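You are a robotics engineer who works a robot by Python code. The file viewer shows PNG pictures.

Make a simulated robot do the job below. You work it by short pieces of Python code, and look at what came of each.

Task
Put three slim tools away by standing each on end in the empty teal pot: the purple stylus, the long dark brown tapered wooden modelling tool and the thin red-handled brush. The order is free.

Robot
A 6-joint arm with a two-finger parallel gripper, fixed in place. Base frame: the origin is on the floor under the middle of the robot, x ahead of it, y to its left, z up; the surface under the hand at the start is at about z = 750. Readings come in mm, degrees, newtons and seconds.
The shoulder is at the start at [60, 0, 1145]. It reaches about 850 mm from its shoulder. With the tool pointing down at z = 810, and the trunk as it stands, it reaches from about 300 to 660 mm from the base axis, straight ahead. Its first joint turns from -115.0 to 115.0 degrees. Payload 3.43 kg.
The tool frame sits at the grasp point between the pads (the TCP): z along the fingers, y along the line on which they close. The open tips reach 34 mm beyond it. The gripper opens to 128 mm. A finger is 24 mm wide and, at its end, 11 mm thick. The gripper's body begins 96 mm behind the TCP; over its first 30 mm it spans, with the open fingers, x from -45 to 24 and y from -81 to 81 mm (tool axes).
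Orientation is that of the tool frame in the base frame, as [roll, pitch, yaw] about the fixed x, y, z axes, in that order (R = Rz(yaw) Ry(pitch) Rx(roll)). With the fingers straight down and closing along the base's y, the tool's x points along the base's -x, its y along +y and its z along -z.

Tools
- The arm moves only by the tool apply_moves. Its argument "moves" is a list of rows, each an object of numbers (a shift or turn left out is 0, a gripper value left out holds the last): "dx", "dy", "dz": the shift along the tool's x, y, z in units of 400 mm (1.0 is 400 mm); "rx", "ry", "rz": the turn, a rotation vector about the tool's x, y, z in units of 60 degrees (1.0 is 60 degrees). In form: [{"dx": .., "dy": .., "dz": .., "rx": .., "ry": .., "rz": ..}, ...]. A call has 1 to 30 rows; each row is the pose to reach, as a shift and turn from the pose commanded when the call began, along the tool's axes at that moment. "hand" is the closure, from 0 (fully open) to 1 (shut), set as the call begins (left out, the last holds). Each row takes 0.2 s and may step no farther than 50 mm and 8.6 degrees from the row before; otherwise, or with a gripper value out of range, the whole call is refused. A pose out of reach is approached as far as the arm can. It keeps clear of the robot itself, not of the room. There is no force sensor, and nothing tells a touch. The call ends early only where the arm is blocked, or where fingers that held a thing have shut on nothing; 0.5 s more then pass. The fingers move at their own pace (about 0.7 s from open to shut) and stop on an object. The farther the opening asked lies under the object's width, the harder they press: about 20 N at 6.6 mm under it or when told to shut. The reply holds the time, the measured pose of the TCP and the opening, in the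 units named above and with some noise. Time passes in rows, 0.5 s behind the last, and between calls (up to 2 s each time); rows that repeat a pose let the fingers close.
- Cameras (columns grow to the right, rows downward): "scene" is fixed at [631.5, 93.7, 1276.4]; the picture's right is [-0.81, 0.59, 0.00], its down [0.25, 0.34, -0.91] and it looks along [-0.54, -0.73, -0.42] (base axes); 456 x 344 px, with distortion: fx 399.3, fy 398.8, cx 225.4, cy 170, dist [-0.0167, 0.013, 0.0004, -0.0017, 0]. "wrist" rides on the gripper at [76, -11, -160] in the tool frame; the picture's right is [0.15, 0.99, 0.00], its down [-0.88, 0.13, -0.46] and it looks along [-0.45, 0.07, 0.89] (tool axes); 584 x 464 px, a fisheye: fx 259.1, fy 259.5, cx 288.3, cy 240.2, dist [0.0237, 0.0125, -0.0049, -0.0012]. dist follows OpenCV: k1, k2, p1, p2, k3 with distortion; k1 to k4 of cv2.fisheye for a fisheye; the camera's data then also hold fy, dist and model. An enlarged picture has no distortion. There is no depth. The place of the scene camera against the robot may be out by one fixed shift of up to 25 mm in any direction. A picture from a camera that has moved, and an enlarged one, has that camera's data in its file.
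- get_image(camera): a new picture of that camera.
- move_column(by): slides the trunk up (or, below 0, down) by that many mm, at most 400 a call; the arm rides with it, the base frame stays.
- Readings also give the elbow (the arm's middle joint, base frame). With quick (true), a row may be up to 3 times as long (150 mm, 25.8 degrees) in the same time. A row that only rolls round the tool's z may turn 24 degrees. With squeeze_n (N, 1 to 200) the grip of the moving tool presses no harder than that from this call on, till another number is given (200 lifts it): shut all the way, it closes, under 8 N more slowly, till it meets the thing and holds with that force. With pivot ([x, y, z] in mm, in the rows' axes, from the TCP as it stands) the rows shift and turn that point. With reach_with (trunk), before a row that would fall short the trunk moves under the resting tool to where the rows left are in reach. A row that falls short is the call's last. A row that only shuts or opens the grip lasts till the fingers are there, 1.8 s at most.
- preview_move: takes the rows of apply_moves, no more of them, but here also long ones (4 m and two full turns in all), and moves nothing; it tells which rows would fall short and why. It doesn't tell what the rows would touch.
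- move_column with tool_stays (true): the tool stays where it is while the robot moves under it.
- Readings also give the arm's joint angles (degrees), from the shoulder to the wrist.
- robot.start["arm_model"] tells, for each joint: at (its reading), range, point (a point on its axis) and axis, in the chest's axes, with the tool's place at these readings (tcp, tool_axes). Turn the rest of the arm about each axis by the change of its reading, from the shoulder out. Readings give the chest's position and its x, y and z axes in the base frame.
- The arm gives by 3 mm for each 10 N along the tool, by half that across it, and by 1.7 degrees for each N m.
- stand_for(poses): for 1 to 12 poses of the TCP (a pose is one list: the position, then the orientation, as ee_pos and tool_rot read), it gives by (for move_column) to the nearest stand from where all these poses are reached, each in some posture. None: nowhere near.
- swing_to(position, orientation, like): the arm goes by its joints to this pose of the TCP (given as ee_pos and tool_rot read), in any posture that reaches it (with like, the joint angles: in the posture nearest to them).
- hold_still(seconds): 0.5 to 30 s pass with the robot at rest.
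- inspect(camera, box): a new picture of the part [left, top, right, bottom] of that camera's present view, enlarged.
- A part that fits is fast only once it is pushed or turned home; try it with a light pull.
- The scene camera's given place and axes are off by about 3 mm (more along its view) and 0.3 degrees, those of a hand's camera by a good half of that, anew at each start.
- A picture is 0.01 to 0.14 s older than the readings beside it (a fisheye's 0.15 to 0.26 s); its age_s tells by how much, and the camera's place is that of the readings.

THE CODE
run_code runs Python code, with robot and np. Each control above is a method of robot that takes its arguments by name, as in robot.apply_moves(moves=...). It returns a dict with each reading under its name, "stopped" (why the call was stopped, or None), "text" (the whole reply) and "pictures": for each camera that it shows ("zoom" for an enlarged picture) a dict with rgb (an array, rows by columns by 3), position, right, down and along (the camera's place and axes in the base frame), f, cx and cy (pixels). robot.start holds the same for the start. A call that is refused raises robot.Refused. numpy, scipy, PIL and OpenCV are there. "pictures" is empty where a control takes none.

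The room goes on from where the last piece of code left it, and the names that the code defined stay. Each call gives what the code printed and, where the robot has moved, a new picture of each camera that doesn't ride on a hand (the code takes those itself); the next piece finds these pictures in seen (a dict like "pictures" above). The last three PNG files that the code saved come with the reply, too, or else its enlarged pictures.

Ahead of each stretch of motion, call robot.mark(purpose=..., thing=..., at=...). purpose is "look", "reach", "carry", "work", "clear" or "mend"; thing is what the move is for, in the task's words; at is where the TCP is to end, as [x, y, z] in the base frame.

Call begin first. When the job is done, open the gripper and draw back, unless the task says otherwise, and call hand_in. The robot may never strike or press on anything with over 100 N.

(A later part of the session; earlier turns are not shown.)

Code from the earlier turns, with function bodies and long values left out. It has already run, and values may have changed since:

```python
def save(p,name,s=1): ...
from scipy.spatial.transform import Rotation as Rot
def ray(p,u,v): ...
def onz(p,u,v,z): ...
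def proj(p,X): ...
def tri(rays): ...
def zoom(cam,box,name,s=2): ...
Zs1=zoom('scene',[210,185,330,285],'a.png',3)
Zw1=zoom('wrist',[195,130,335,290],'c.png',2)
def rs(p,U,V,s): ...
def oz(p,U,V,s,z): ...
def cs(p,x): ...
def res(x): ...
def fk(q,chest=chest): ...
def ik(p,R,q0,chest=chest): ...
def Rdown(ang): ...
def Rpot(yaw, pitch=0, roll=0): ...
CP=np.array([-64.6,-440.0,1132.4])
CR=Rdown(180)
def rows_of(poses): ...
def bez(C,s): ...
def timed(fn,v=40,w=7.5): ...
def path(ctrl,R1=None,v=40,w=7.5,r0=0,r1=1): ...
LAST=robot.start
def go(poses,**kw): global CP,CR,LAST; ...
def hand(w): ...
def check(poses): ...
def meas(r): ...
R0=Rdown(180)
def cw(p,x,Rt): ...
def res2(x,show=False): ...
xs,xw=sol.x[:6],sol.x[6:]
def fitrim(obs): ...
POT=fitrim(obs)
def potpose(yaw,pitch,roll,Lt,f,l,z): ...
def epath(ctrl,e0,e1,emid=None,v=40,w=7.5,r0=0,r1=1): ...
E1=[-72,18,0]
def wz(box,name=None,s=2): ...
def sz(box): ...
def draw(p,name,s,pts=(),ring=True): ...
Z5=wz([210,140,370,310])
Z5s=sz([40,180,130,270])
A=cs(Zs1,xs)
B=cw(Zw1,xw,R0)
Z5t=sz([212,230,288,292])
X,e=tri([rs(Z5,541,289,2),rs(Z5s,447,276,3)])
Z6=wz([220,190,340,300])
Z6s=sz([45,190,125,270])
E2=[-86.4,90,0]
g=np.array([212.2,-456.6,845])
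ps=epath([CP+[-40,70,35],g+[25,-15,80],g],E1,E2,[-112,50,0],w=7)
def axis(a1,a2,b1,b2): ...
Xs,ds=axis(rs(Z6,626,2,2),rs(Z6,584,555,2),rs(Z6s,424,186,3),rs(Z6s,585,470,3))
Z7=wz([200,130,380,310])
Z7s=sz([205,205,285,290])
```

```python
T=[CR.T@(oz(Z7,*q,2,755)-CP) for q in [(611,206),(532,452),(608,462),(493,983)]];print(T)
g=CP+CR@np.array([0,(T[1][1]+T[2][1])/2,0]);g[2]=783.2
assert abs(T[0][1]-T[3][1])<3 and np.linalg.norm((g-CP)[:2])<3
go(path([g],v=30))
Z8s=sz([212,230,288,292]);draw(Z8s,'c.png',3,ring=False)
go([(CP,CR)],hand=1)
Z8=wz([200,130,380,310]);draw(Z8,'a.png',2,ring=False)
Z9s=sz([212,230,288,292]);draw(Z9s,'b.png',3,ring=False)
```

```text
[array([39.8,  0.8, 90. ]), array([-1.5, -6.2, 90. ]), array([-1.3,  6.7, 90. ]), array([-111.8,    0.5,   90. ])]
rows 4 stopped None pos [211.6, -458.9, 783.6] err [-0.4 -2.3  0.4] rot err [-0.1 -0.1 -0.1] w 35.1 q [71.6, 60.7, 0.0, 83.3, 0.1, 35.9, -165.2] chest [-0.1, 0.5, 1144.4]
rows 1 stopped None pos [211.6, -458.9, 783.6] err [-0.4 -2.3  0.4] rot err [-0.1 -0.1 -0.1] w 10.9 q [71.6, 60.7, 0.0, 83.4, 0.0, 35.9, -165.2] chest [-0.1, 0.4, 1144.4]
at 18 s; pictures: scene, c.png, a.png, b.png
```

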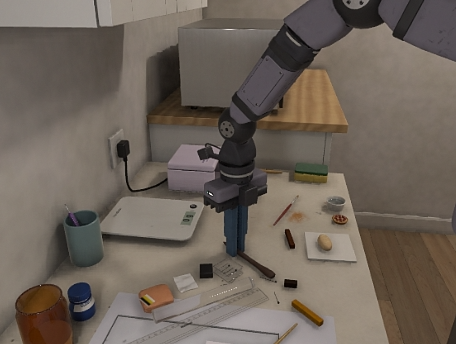

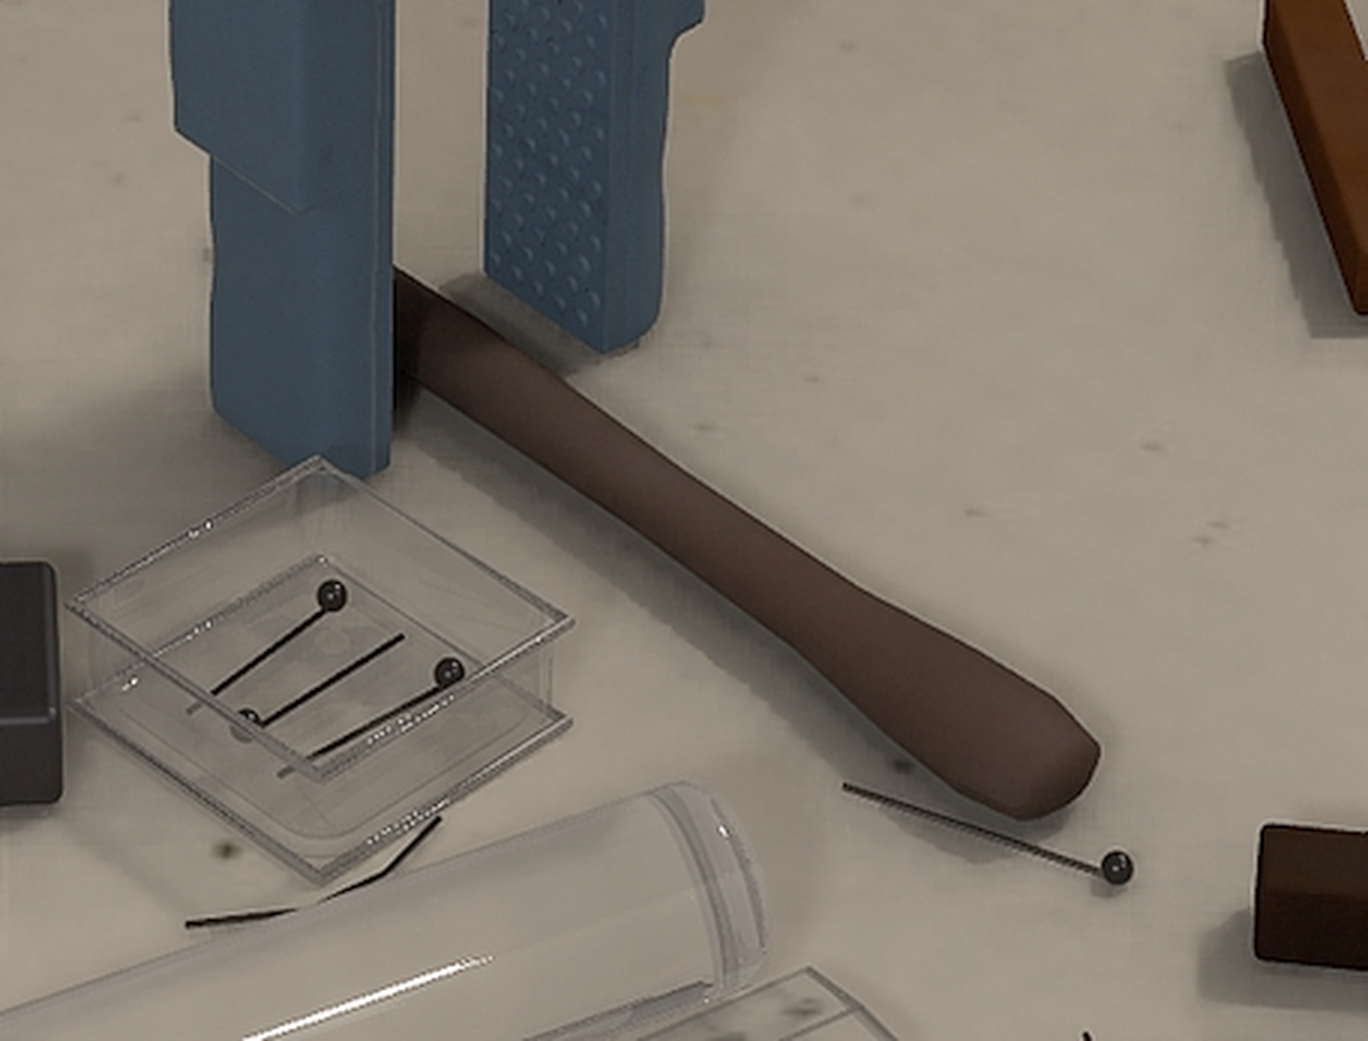

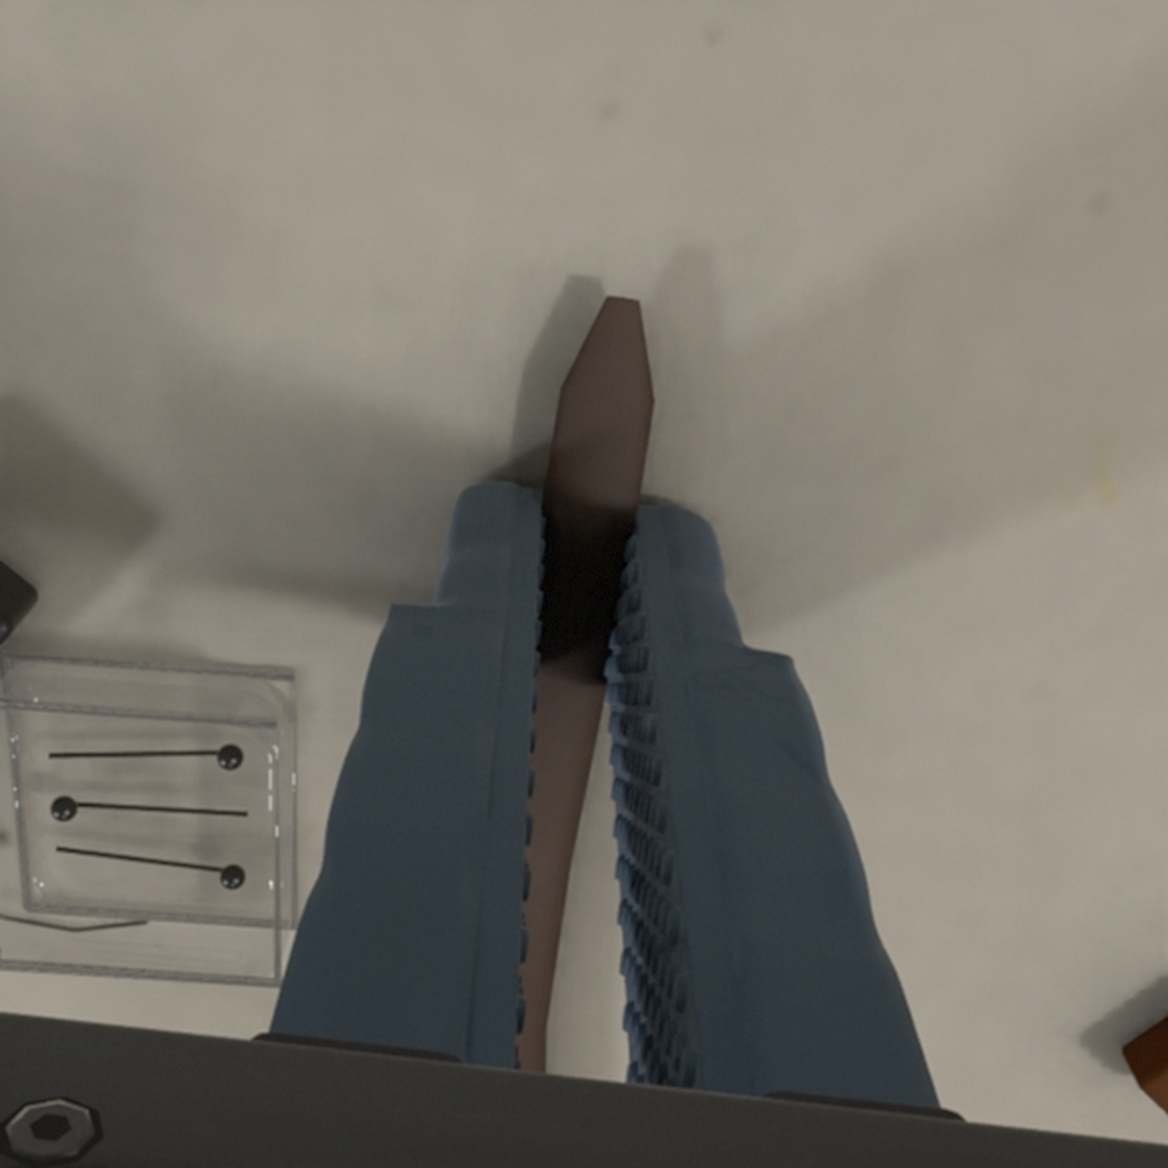

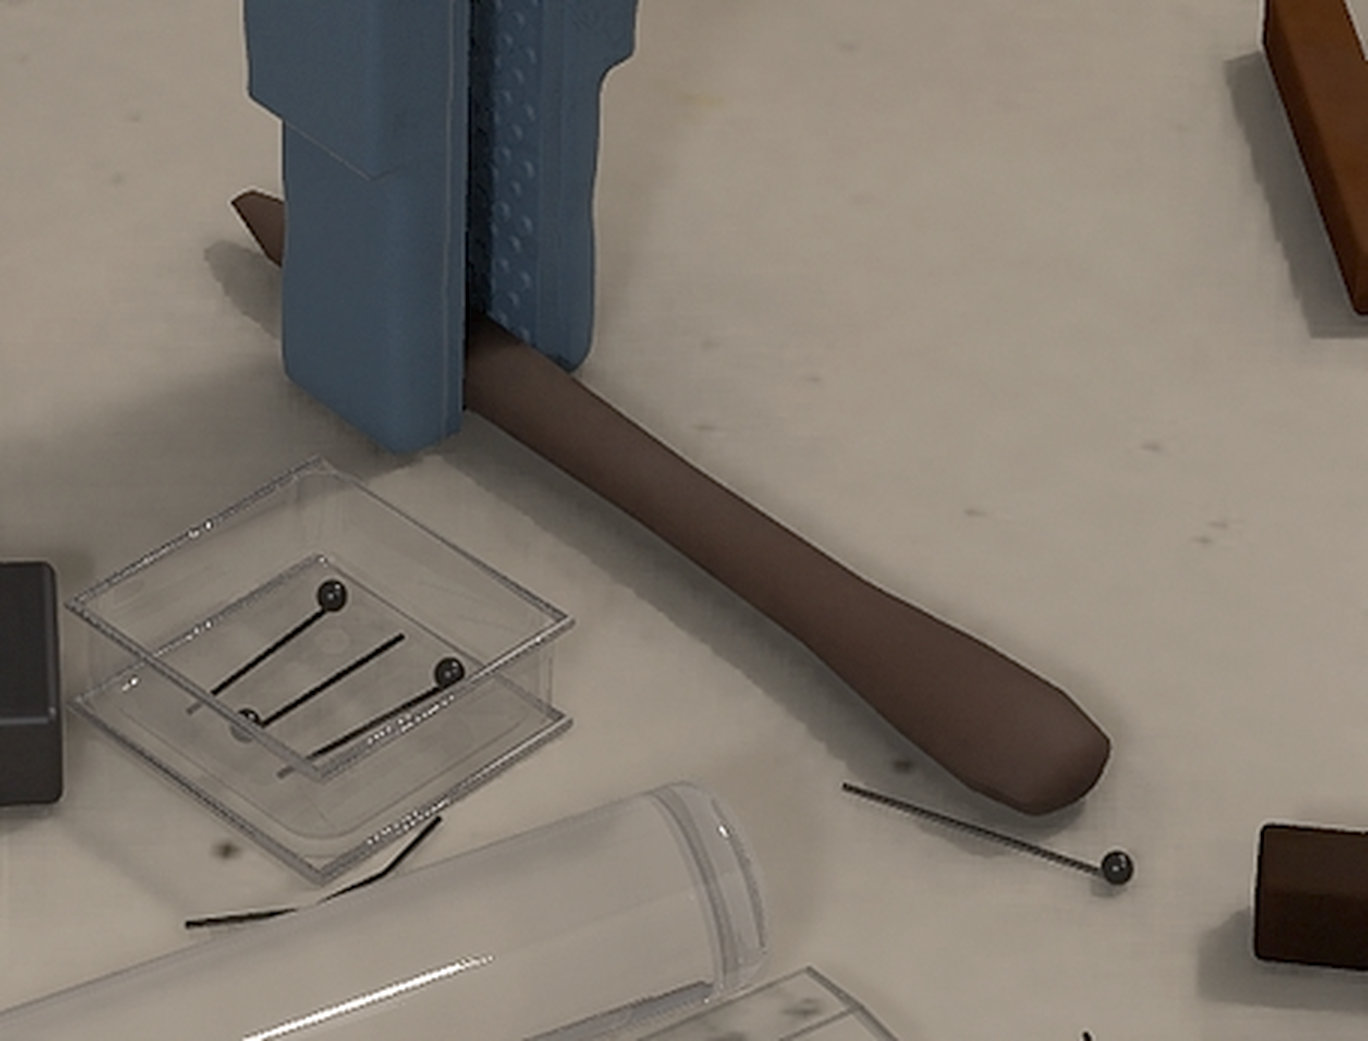

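```python
Lw=[-112,0,30]
E3=[-72,14,0]
ph,Rh=potpose(*E3,Lw,-8,-11,875)
pf,Rf=potpose(*E3,Lw,-13,-12,760)
ps=epath([CP+[0,0,150],ph+[-110,70,10],ph],E2,E3,[-118,52,0],r0=.05,r1=1,w=6.5,v=36)
check(ps)
print(np.array([p+R@Lw for p,R in ps]))
```

```text
[ 212.2 -456.8  795.1] [  71.6   58.9    0.    84.3   -0.    36.8 -165.2] 0.0 wrist w,z 473 1046
[ 214.7 -458.5  818.9] [  70.9   54.3    0.    88.4   -1.4   34.8 -161.3] 0.0 wrist w,z 468 1070
[ 220.1 -462.3  843.7] [  69.4   49.1    0.    93.7   -5.9   30.3 -152.5] 0.0 wrist w,z 460 1092
[ 228.8 -468.3  867.9] [  67.1   44.8    0.    97.4  -13.5   26.8 -140.7] 0.0 wrist w,z 456 1112
[ 241.  -476.6  891.2] [  64.3   41.6    0.    99.5  -24.5   25.  -126. ] 0.0 wrist w,z 458 1129
[ 256.7 -487.4  913. ] [  61.    39.8    0.   100.   -37.4   24.8 -110.1] 0.0 wrist w,z 464 1141
[ 275.4 -500.1  932.5] [ 57.7  39.3   0.   99.2 -50.2  26.2 -95.6] 0.0 wrist w,z 473 1148
[ 296.5 -514.4  949.3] [ 54.7  40.    0.   97.4 -61.7  28.3 -83.6] 0.0 wrist w,z 484 1150
[ 318.8 -529.5  962.9] [ 52.1  41.6   0.   95.  -72.   30.5 -74.1] 0.0 wrist w,z 496 1147
[ 341.4 -544.6  973.5] [ 50.2  43.8   0.   92.4 -81.9  32.3 -66.1] 0.0 wrist w,z 506 1140
[ 363.7 -559.5  981.3] [ 48.9  46.4   0.   89.9 -91.8  33.7 -58.8] 0.0 wrist w,z 515 1129
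[ 385.  -573.6  986.7] [  48.3   49.1    0.    87.4 -102.1   34.7  -51.7] 0.0 wrist w,z 522 1116
[ 405.3 -586.9  990. ] [  48.2   52.     0.    85.1 -112.8   35.5  -44.4] 0.0 wrist w,z 529 1101
[ 424.3 -599.3  991.6] [  48.6   55.1    0.    82.6 -123.8   36.5  -37. ] 0.0 wrist w,z 535 1085
[ 442.1 -610.8  991.8] [  49.4   58.4    0.    79.8 -135.1   37.6  -29.6] 0.0 wrist w,z 540 1068
[ 453.6 -618.1  991.2] [  50.1   60.8    0.    77.6 -142.7   38.4  -24.6] 0.0 wrist w,z 544 1056
[ 457.3 -620.5  990.9] [  50.4   61.6    0.    76.8 -145.2   38.7  -23. ] 0.0 wrist w,z 545 1052
every row is in reach
[[ 205.2 -345.   765.1]
 [ 211.8 -348.   783.8]
 [ 223.9 -355.3  799. ]
 [ 237.7 -366.3  813.4]
 [ 253.2 -381.   826.8]
 [ 270.2 -399.1  839. ]
 [ 288.5 -420.3  849.4]
 [ 307.4 -443.6  858.1]
 [ 326.7 -468.2  864.8]
 [ 346.  -493.1  869.8]
 [ 365.3 -517.7  873.2]
 [ 384.3 -541.5  875.3]
 [ 403.2 -564.2  876.3]
 [ 422.1 -585.7  876.5]
 [ 440.9 -605.6  876. ]
 [ 453.6 -618.3  875.3]
 [ 457.9 -622.4  875. ]]
at 18 s; pictures: scene
```

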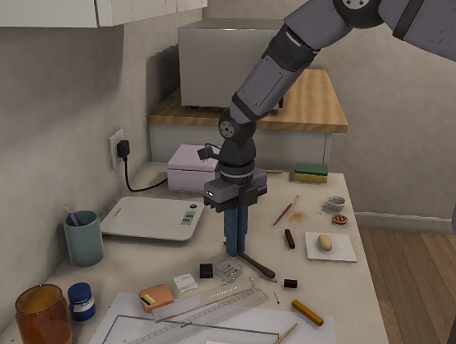

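```python
robot.mark(purpose='carry',thing='dark brown wooden modelling tool',at=pf.tolist())
go(ps)
pts=[CP+CR@Lw,CP+CR@[39,0,30]]
Z10=wz([200,130,380,310]);draw(Z10,'a.png',2,pts)
Z10s=sz([25,120,150,270]);draw(Z10s,'b.png',3,pts)
```

```text
rows 17 stopped stopped in row 7: the held thing left the tool; the commanded pose is now the measured one pos [271.9, -498.0, 929.0] err [-185.4  122.5  -61.9] rot err [ 46.4   3.4 -26. ] w 0.0 q [58.2, 39.3, 0.0, 99.7, -49.0, 25.7, -96.8] chest [0.1, 0.3, 1144.4]
t: 19.5
ee_pos: [271.9, -498.0, 929.0]
tool_rot: [-180.0, -29.9, -99.5]
width: 0.0
joint angles: [58.2, 39.3, 0.0, 99.7, -49.0, 25.7, -96.8]
elbow: [169.1, -183.5, 1352.1]
joints allow a turn about the tool's z of: [270.0, -70.0]
trunk travel left (down, up): [-825.0, 165.0]
chest position: [0.1, 0.3, 1144.4]
chest axes: [[1.0, 0.0, -0.0002], [0.0, 1.0, 0.0001], [0.0002, -0.0001, 1.0]]
stopped in row 7: the held thing left the tool; the commanded pose is now the measured one
at 20 s; pictures: scene, a.png, b.png
```

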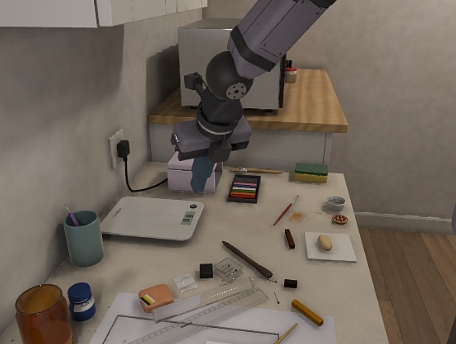

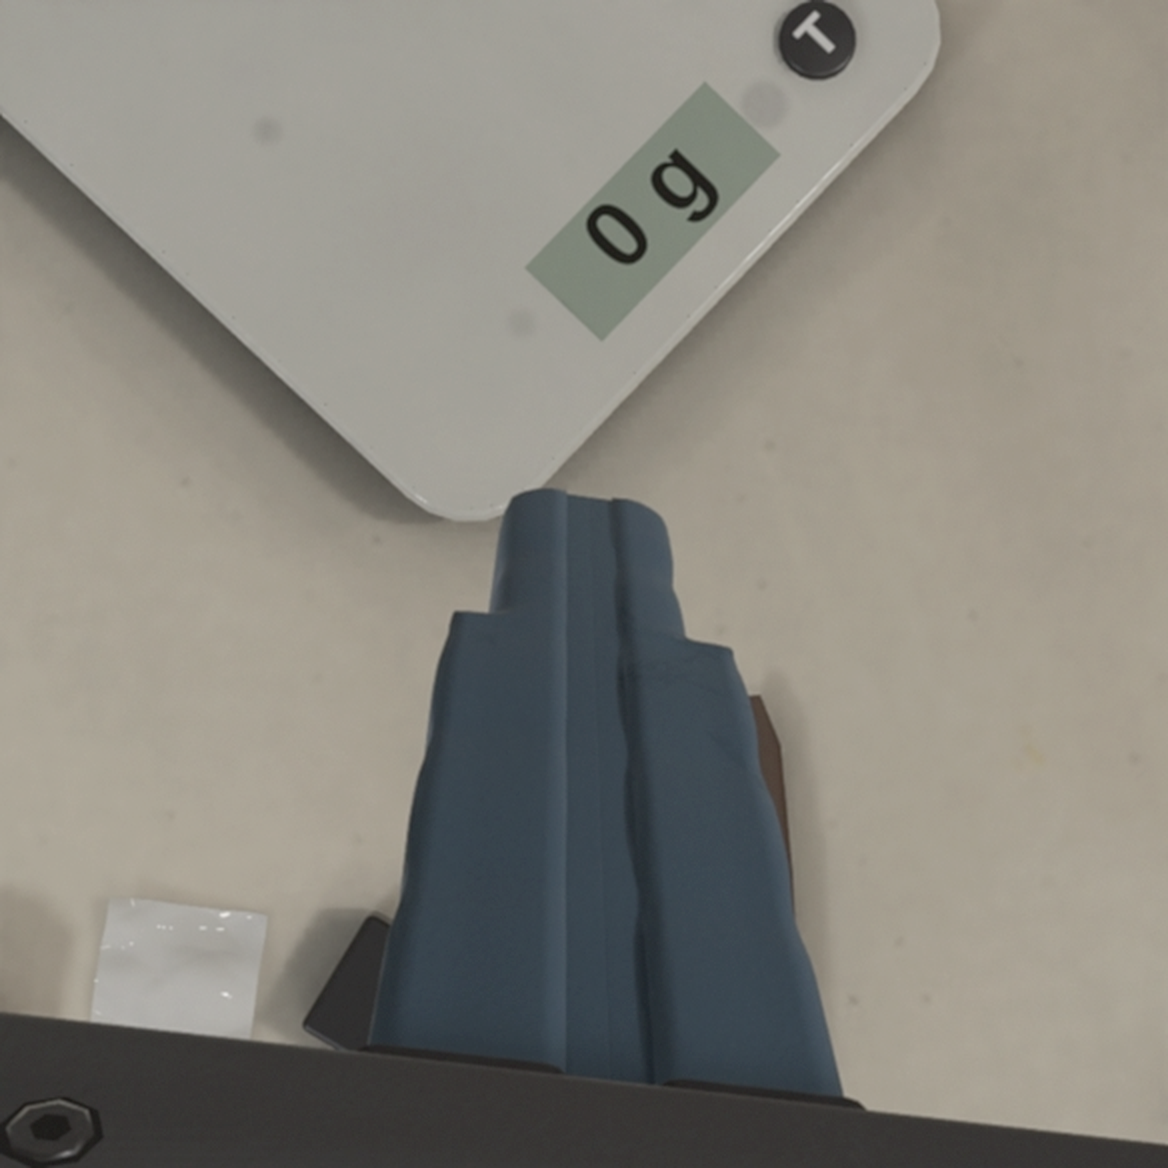

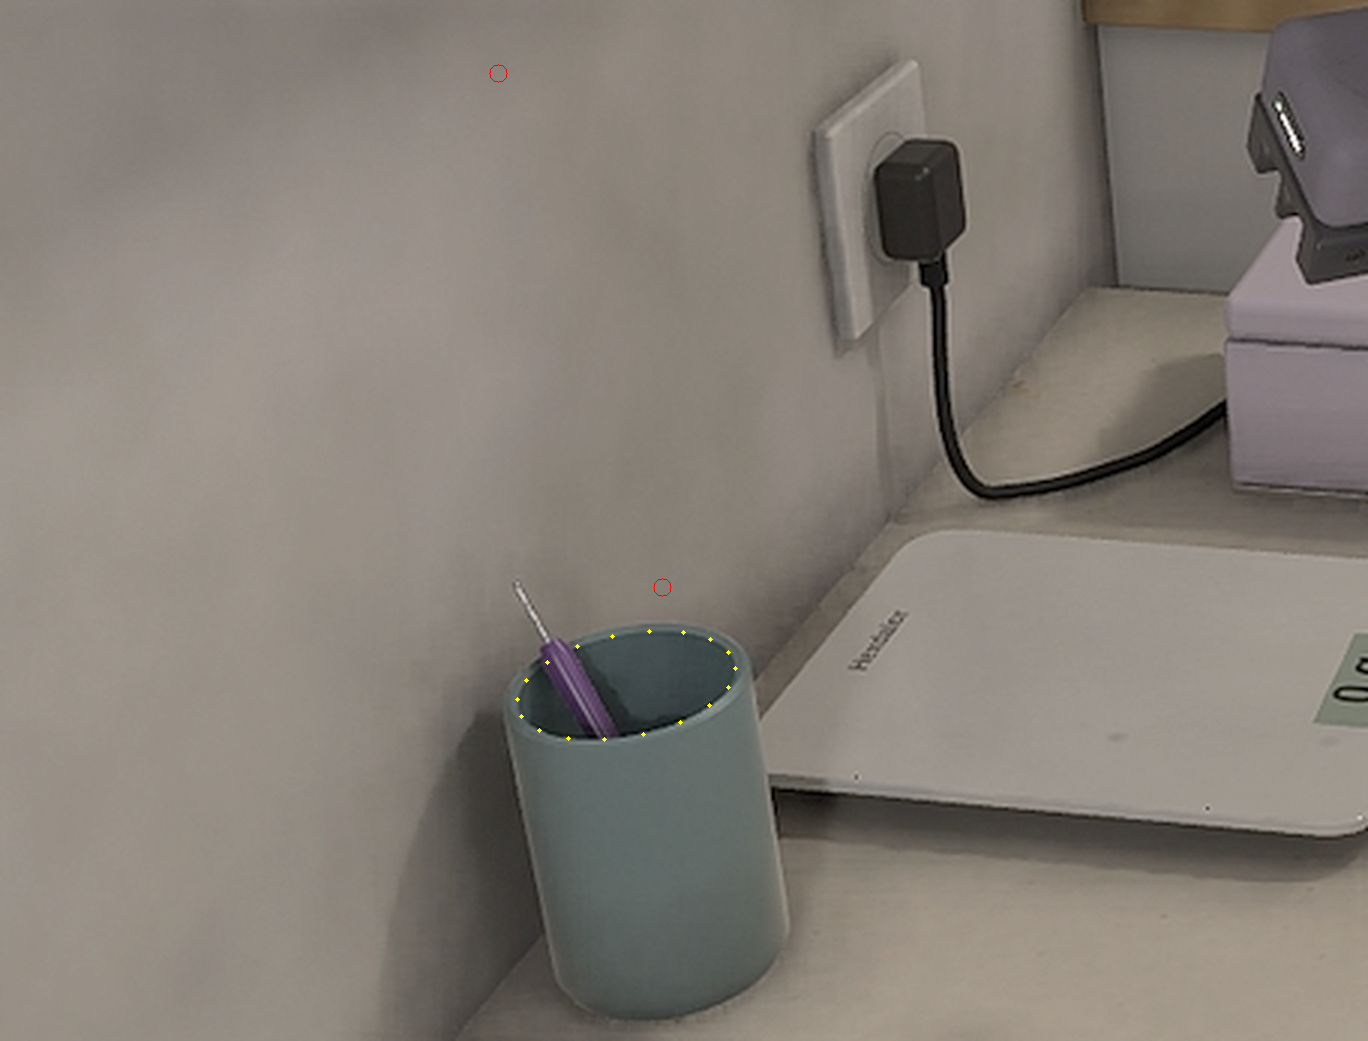

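```python
CP,CR=meas(LAST)
Z11s=sz([212,230,288,292]);draw(Z11s,'a.png',3,ring=False)
Z12s=sz([240,250,300,310]);draw(Z12s,'b.png',3,ring=False)
for q in [(382,472),(603,353),(485,272)]: print(q,oz(Z8s,*q,3,750),oz(Z8s,*q,3,753))
print([np.array([211.6,-458.2,783.2])+Rpot(*E2)@[sx,sy,34] for sx,sy in [(-12,-17.5),(-12,17.5),(12,17.5)]])
```

```text
(382, 472) [ 228.9 -446.9  750. ] [ 231.4 -443.8  753. ]
(603, 353) [ 191.2 -449.8  750. ] [ 193.8 -446.7  753. ]
(485, 272) [ 192.5 -472.7  750. ] [ 195.2 -469.4  753. ]
[array([ 228.3, -445.1,  749.2]), array([ 193.4, -447.3,  749.2]), array([ 194.9, -471.3,  749.2])]
at 20 s; pictures: a.png, b.png
```

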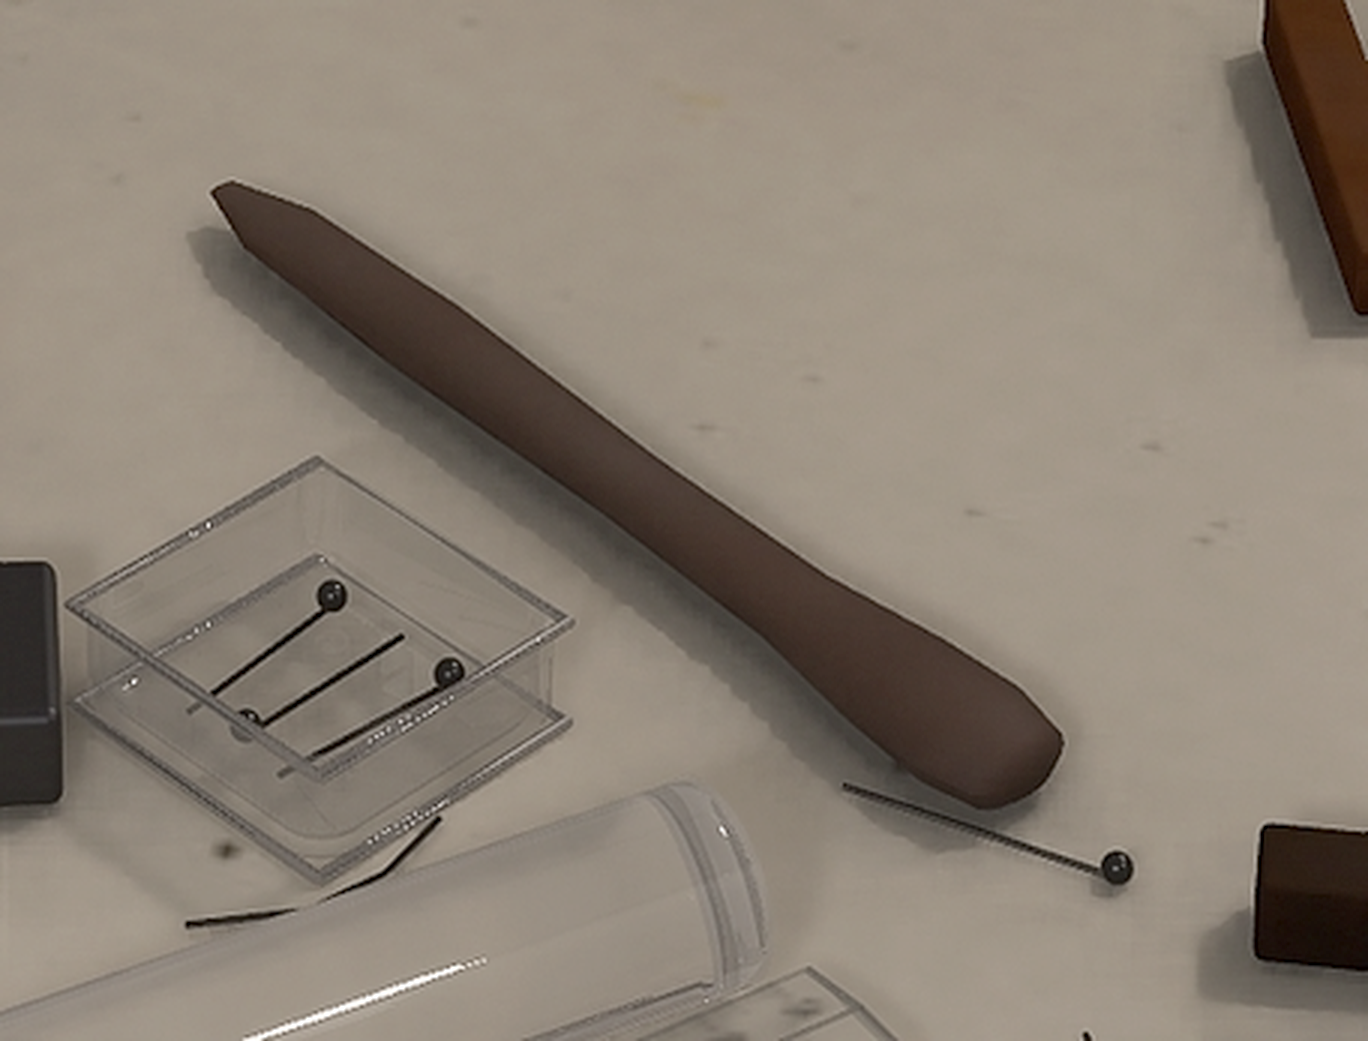

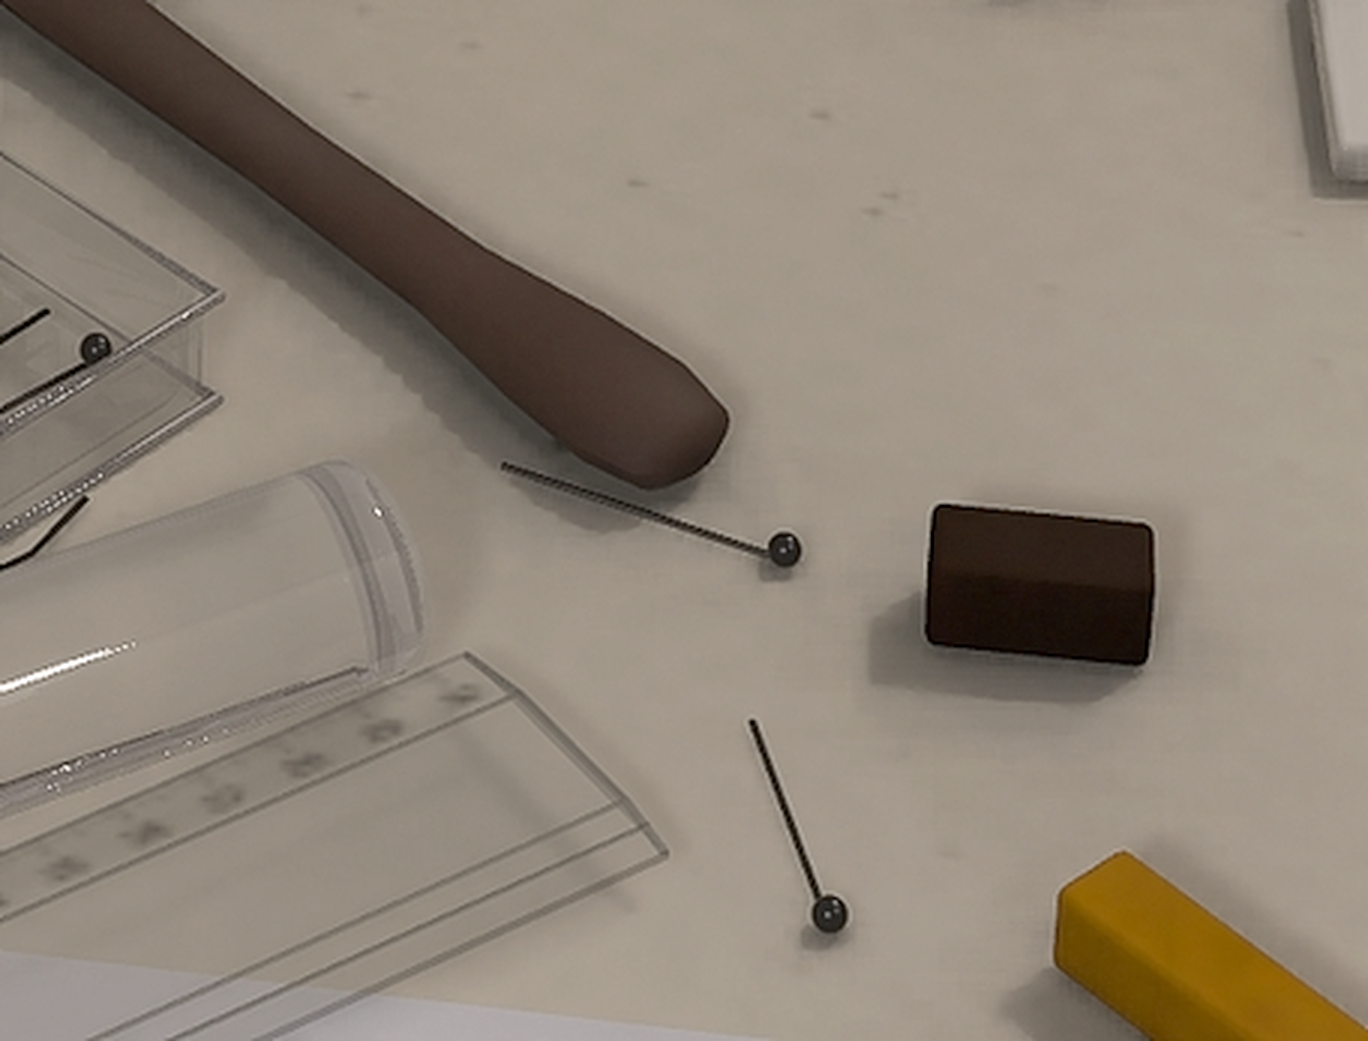

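```python
def go(poses,**kw):
    global CP,CR,LAST
    r=robot.apply_moves(moves=rows_of(poses),**kw);LAST=r
    CP,CR=np.array(poses[-1][0],float),poses[-1][1]
    Rm=Rot.from_euler('xyz',r['tool_rot'],degrees=True).as_matrix()
    print('rows',len(poses),'stopped',r['stopped'],'pos',r['ee_pos'],'err',np.array(r['ee_pos'])-CP,'rot err',np.degrees(Rot.from_matrix(Rm@CR.T).as_rotvec()),'w',r['width'],'q',r['joint angles'])
    if r['stopped']: CP,CR=meas(r)
    return r
a=oz(Z11s,222,187,3,754.5);b=oz(Z11s,1040,772,3,754.5);a0=oz(Z5t,238,203,3,754.5);b0=oz(Z5t,1078,782,3,754.5);print(a,b,a0,b0)
b=b-b0+np.array([204.6,-346,754.5]);a=a-a0+np.array([214.2,-497.4,754.5])
u=(a-b)/np.linalg.norm(a-b);yaw=np.degrees(np.arctan2(u[1],u[0]));G=b+96*u;print(yaw,G)
E2=[yaw,90,0];g=np.r_[G[:2],815]
ps=path([g+[10,-8,70],g],Rpot(*E2),r1=.9,w=6.5)
robot.mark(purpose='mend',thing='dark brown wooden modelling tool',at=[G[0],G[1],783])
go(ps,hand=hand(30))
Z7=wz([200,130,380,310]);draw(Z7,'a.png',2,ring=False)
Z7s=sz([212,218,280,280]);draw(Z7s,'b.png',3,[CP+CR@[sx,sy,34] for sx in(-12,12) for sy in (-15.5,15.5)],ring=False)
```

```text
[ 212.8 -503.3  754.5] [ 205.1 -352.1  754.5] [ 213.2 -499.1  754.5] [ 202.7 -348.2  754.5]
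-87.43116652323789 [ 211.3 -445.8  754.5]
rows 8 stopped None pos [211.6, -446.7, 814.1] err [ 0.3 -0.9 -0.9] rot err [ 0.  -0.1  0.1] w 29.9 q [71.3, 54.5, 0.0, 88.8, 0.2, 36.7, -164.1]
at 21 s; pictures: scene, a.png, b.png
```

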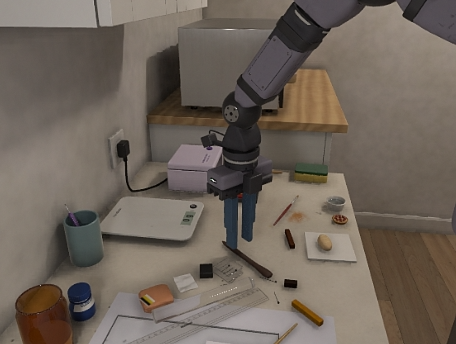

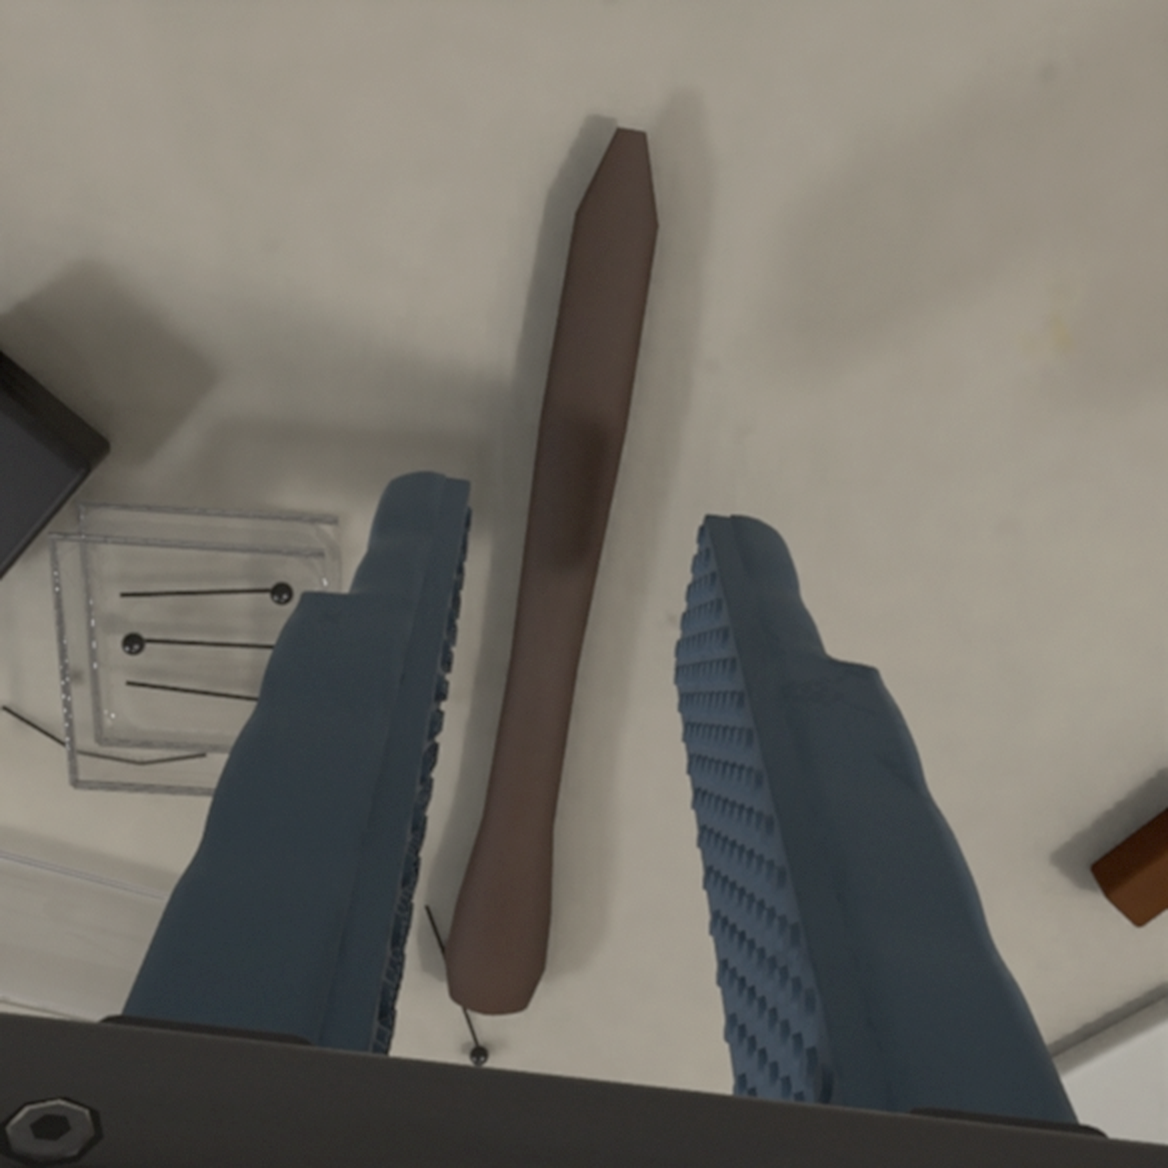

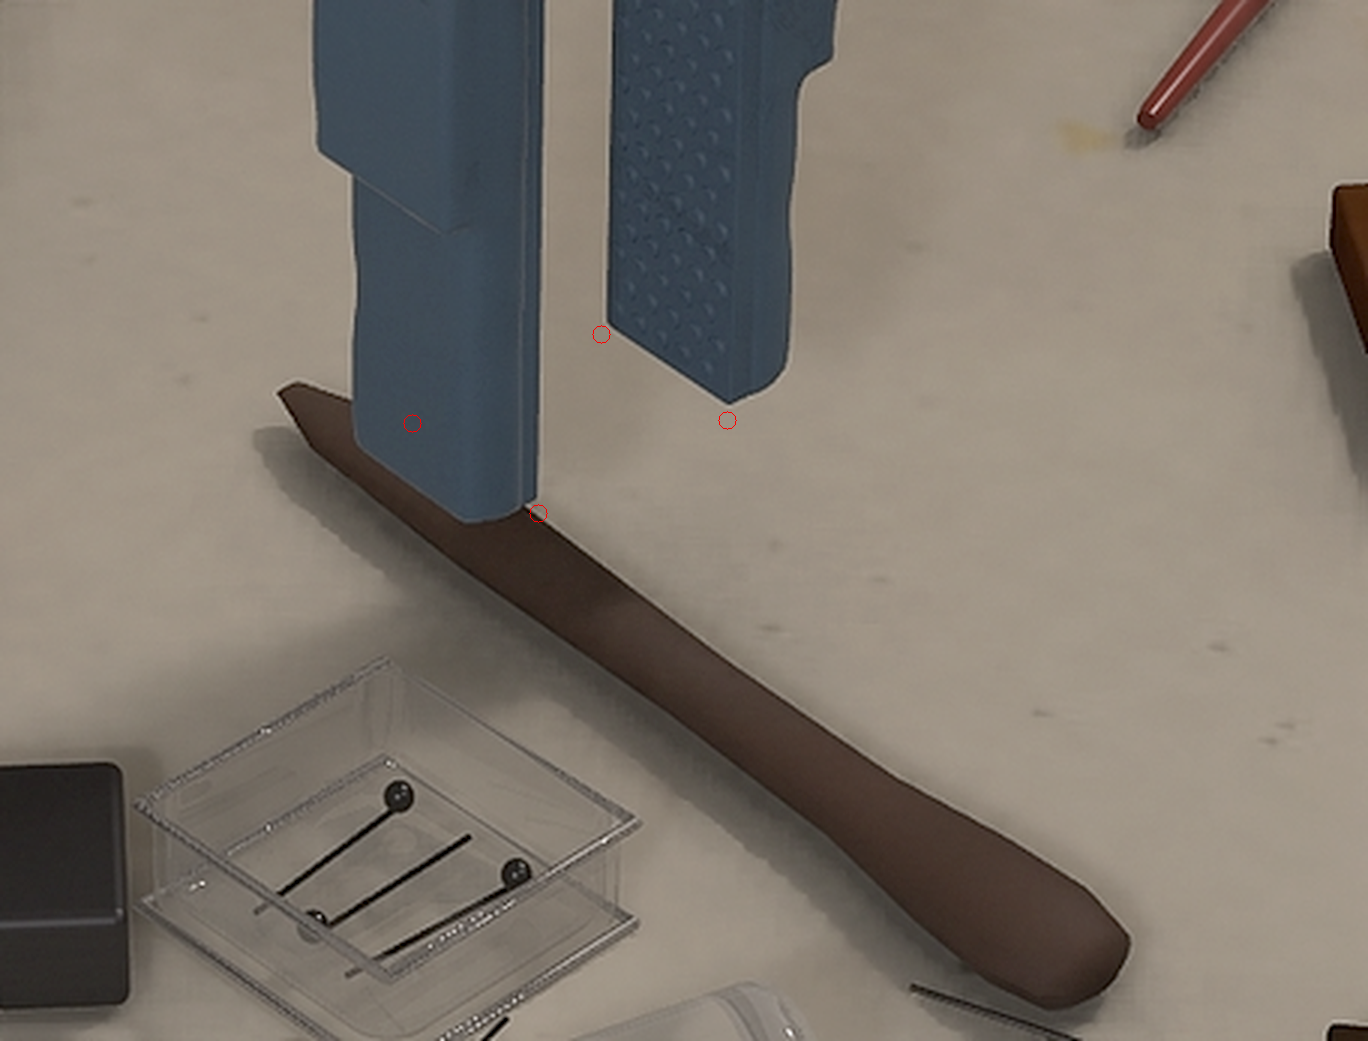

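```python
T=[CR.T@(oz(Z7,*q,2,754.5)-CP) for q in [(631,130),(541,418),(627,431),(510,660),(578,670),(490,1013)]];print(T)
g=CP+CR@np.array([0,(T[1][1]+T[2][1])/2,0]);g[2]=781.5
assert np.linalg.norm((g-CP)[:2])<3
go(path([g],v=24))
Z8s=sz([215,228,270,273]);draw(Z8s,'c.png',3,[np.r_[(CP+CR@[sx,sy,34])[:2],750] for sx in(-12,12) for sy in (-15.5,15.5)],ring=False)
Z8=wz([240,165,345,265]);draw(Z8,'a.png',2,ring=False)
```

```text
[array([54.2,  0. , 60.5]), array([12.9, -6.6, 60.5]), array([12.8,  6.4, 60.5]), array([-26.9,  -6. ,  60.5]), array([-27.1,   5. ,  60.5]), array([-97.1,  -0.6,  60.5])]
rows 4 stopped None pos [210.3, -445.0, 784.5] err [-1.1  0.8  3. ] rot err [-0.2 -0.   0. ] w 29.8 q [71.2, 59.2, 0.0, 86.9, 0.0, 33.8, -163.8]
at 22 s; pictures: scene, c.png, a.png
```

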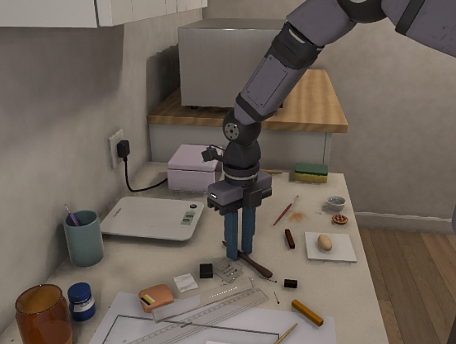

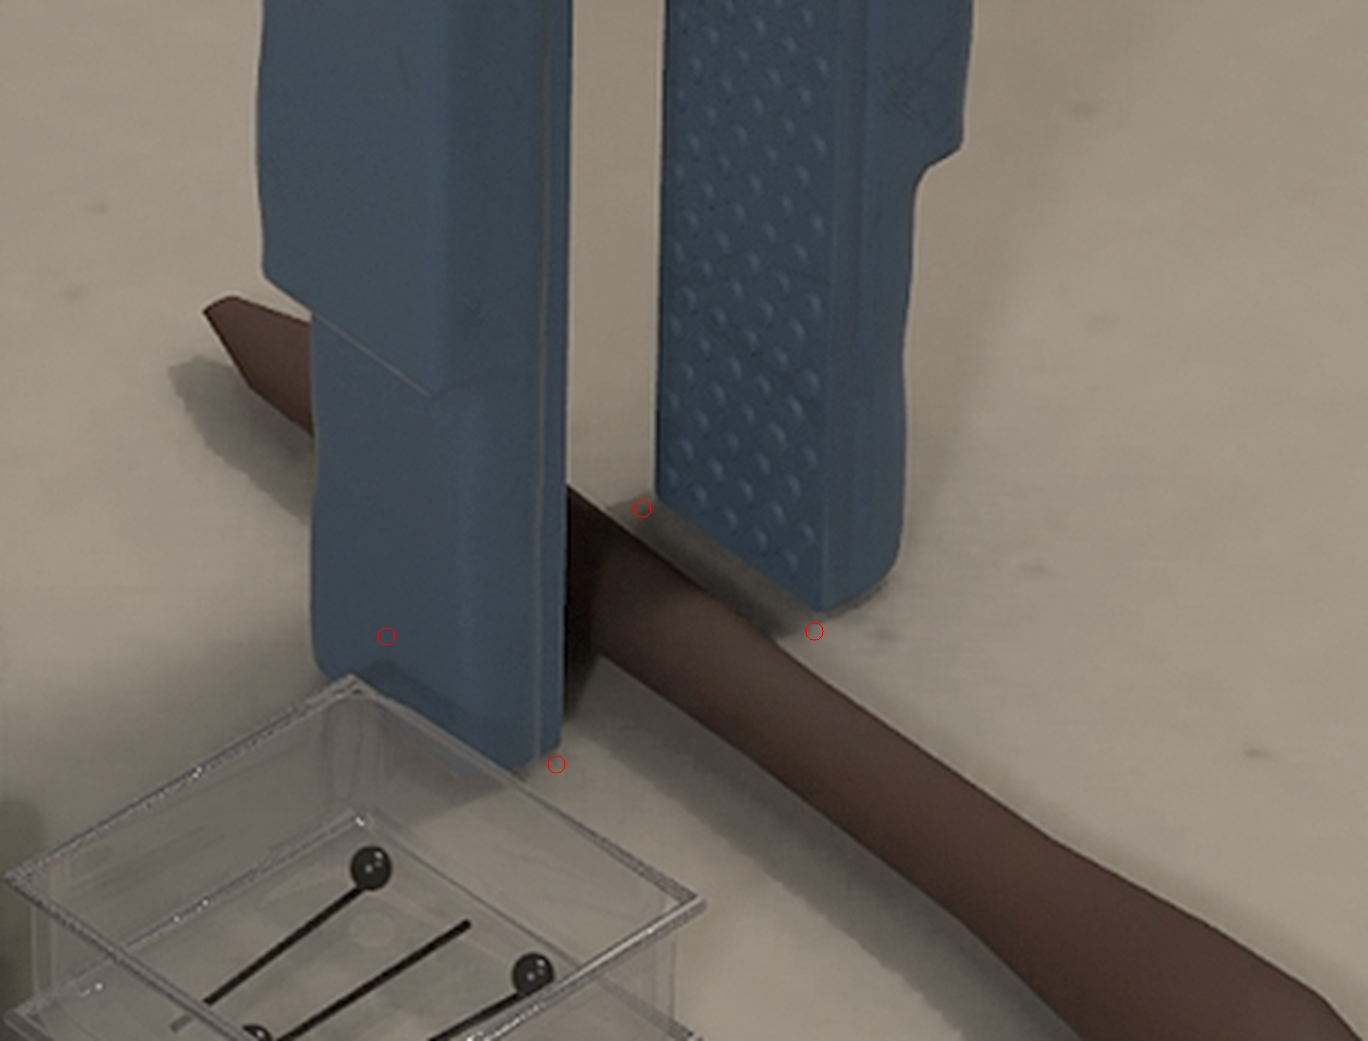

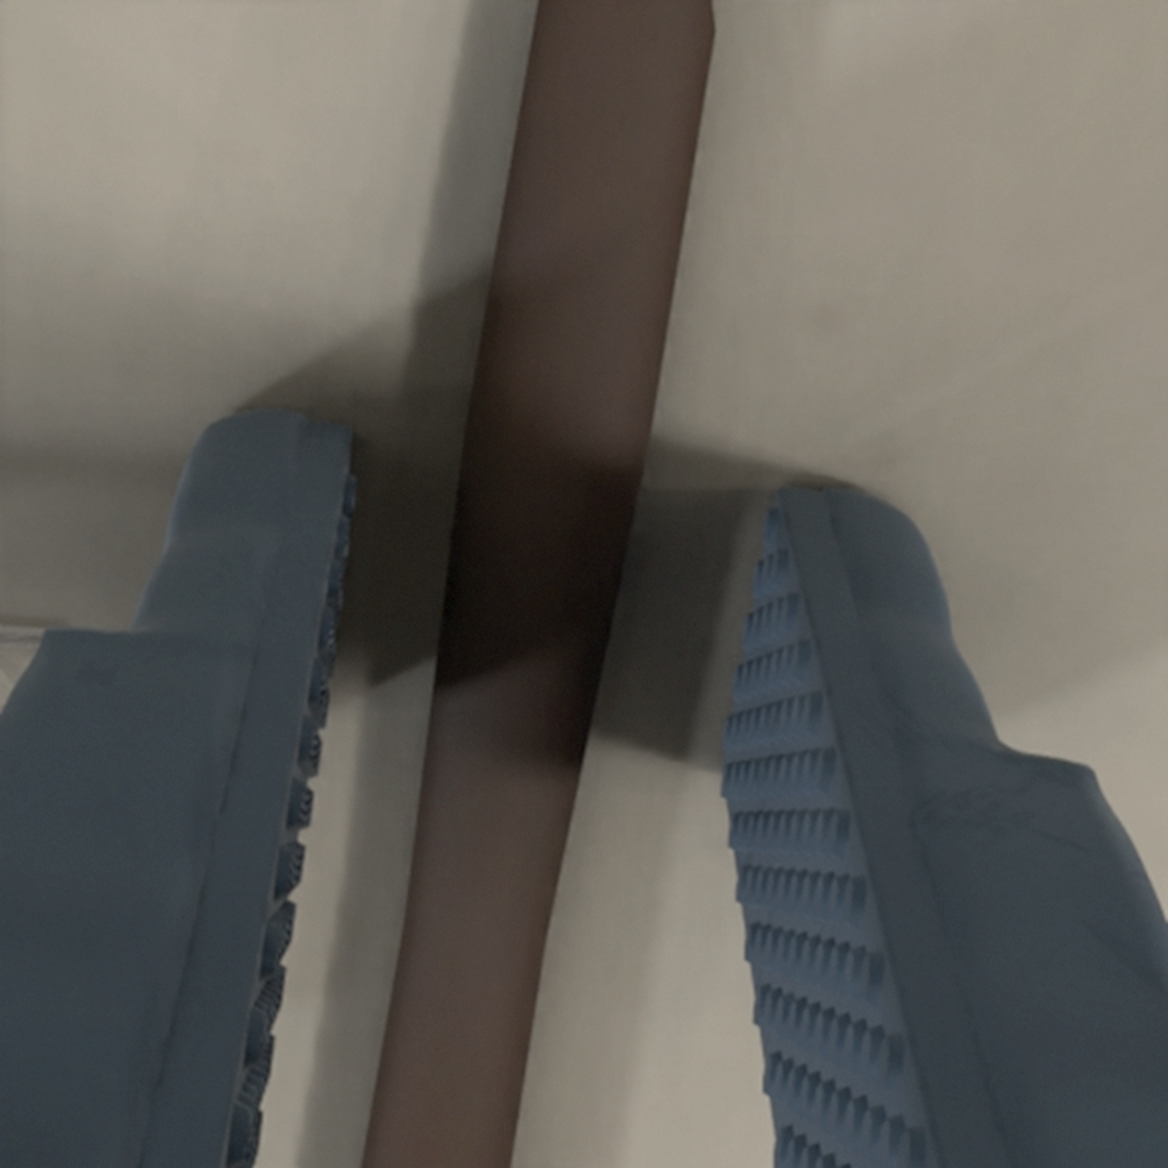

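```python
go([(CP+[0,0,0.8],CR)]*3,hand=1,squeeze_n=10)
Z9s=sz([215,228,270,273]);draw(Z9s,'c.png',3,[np.r_[(CP+CR@[sx,sy,34])[:2],750] for sx in(-12,12) for sy in (-6.5,6.5)],ring=False)
Z9=wz([200,130,380,310]);draw(Z9,'a.png',2,ring=False)
Z9t=sz([212,230,288,292]);draw(Z9t,'b.png',3,ring=False)
```

```text
rows 3 stopped None pos [212.8, -446.6, 783.5] err [ 1.4 -0.8  1.2] rot err [-0.3 -0.   0. ] w 11.0 q [71.2, 59.1, 0.0, 87.1, -0.1, 33.6, -163.7]
at 24 s; pictures: scene, c.png, a.png, b.png
```

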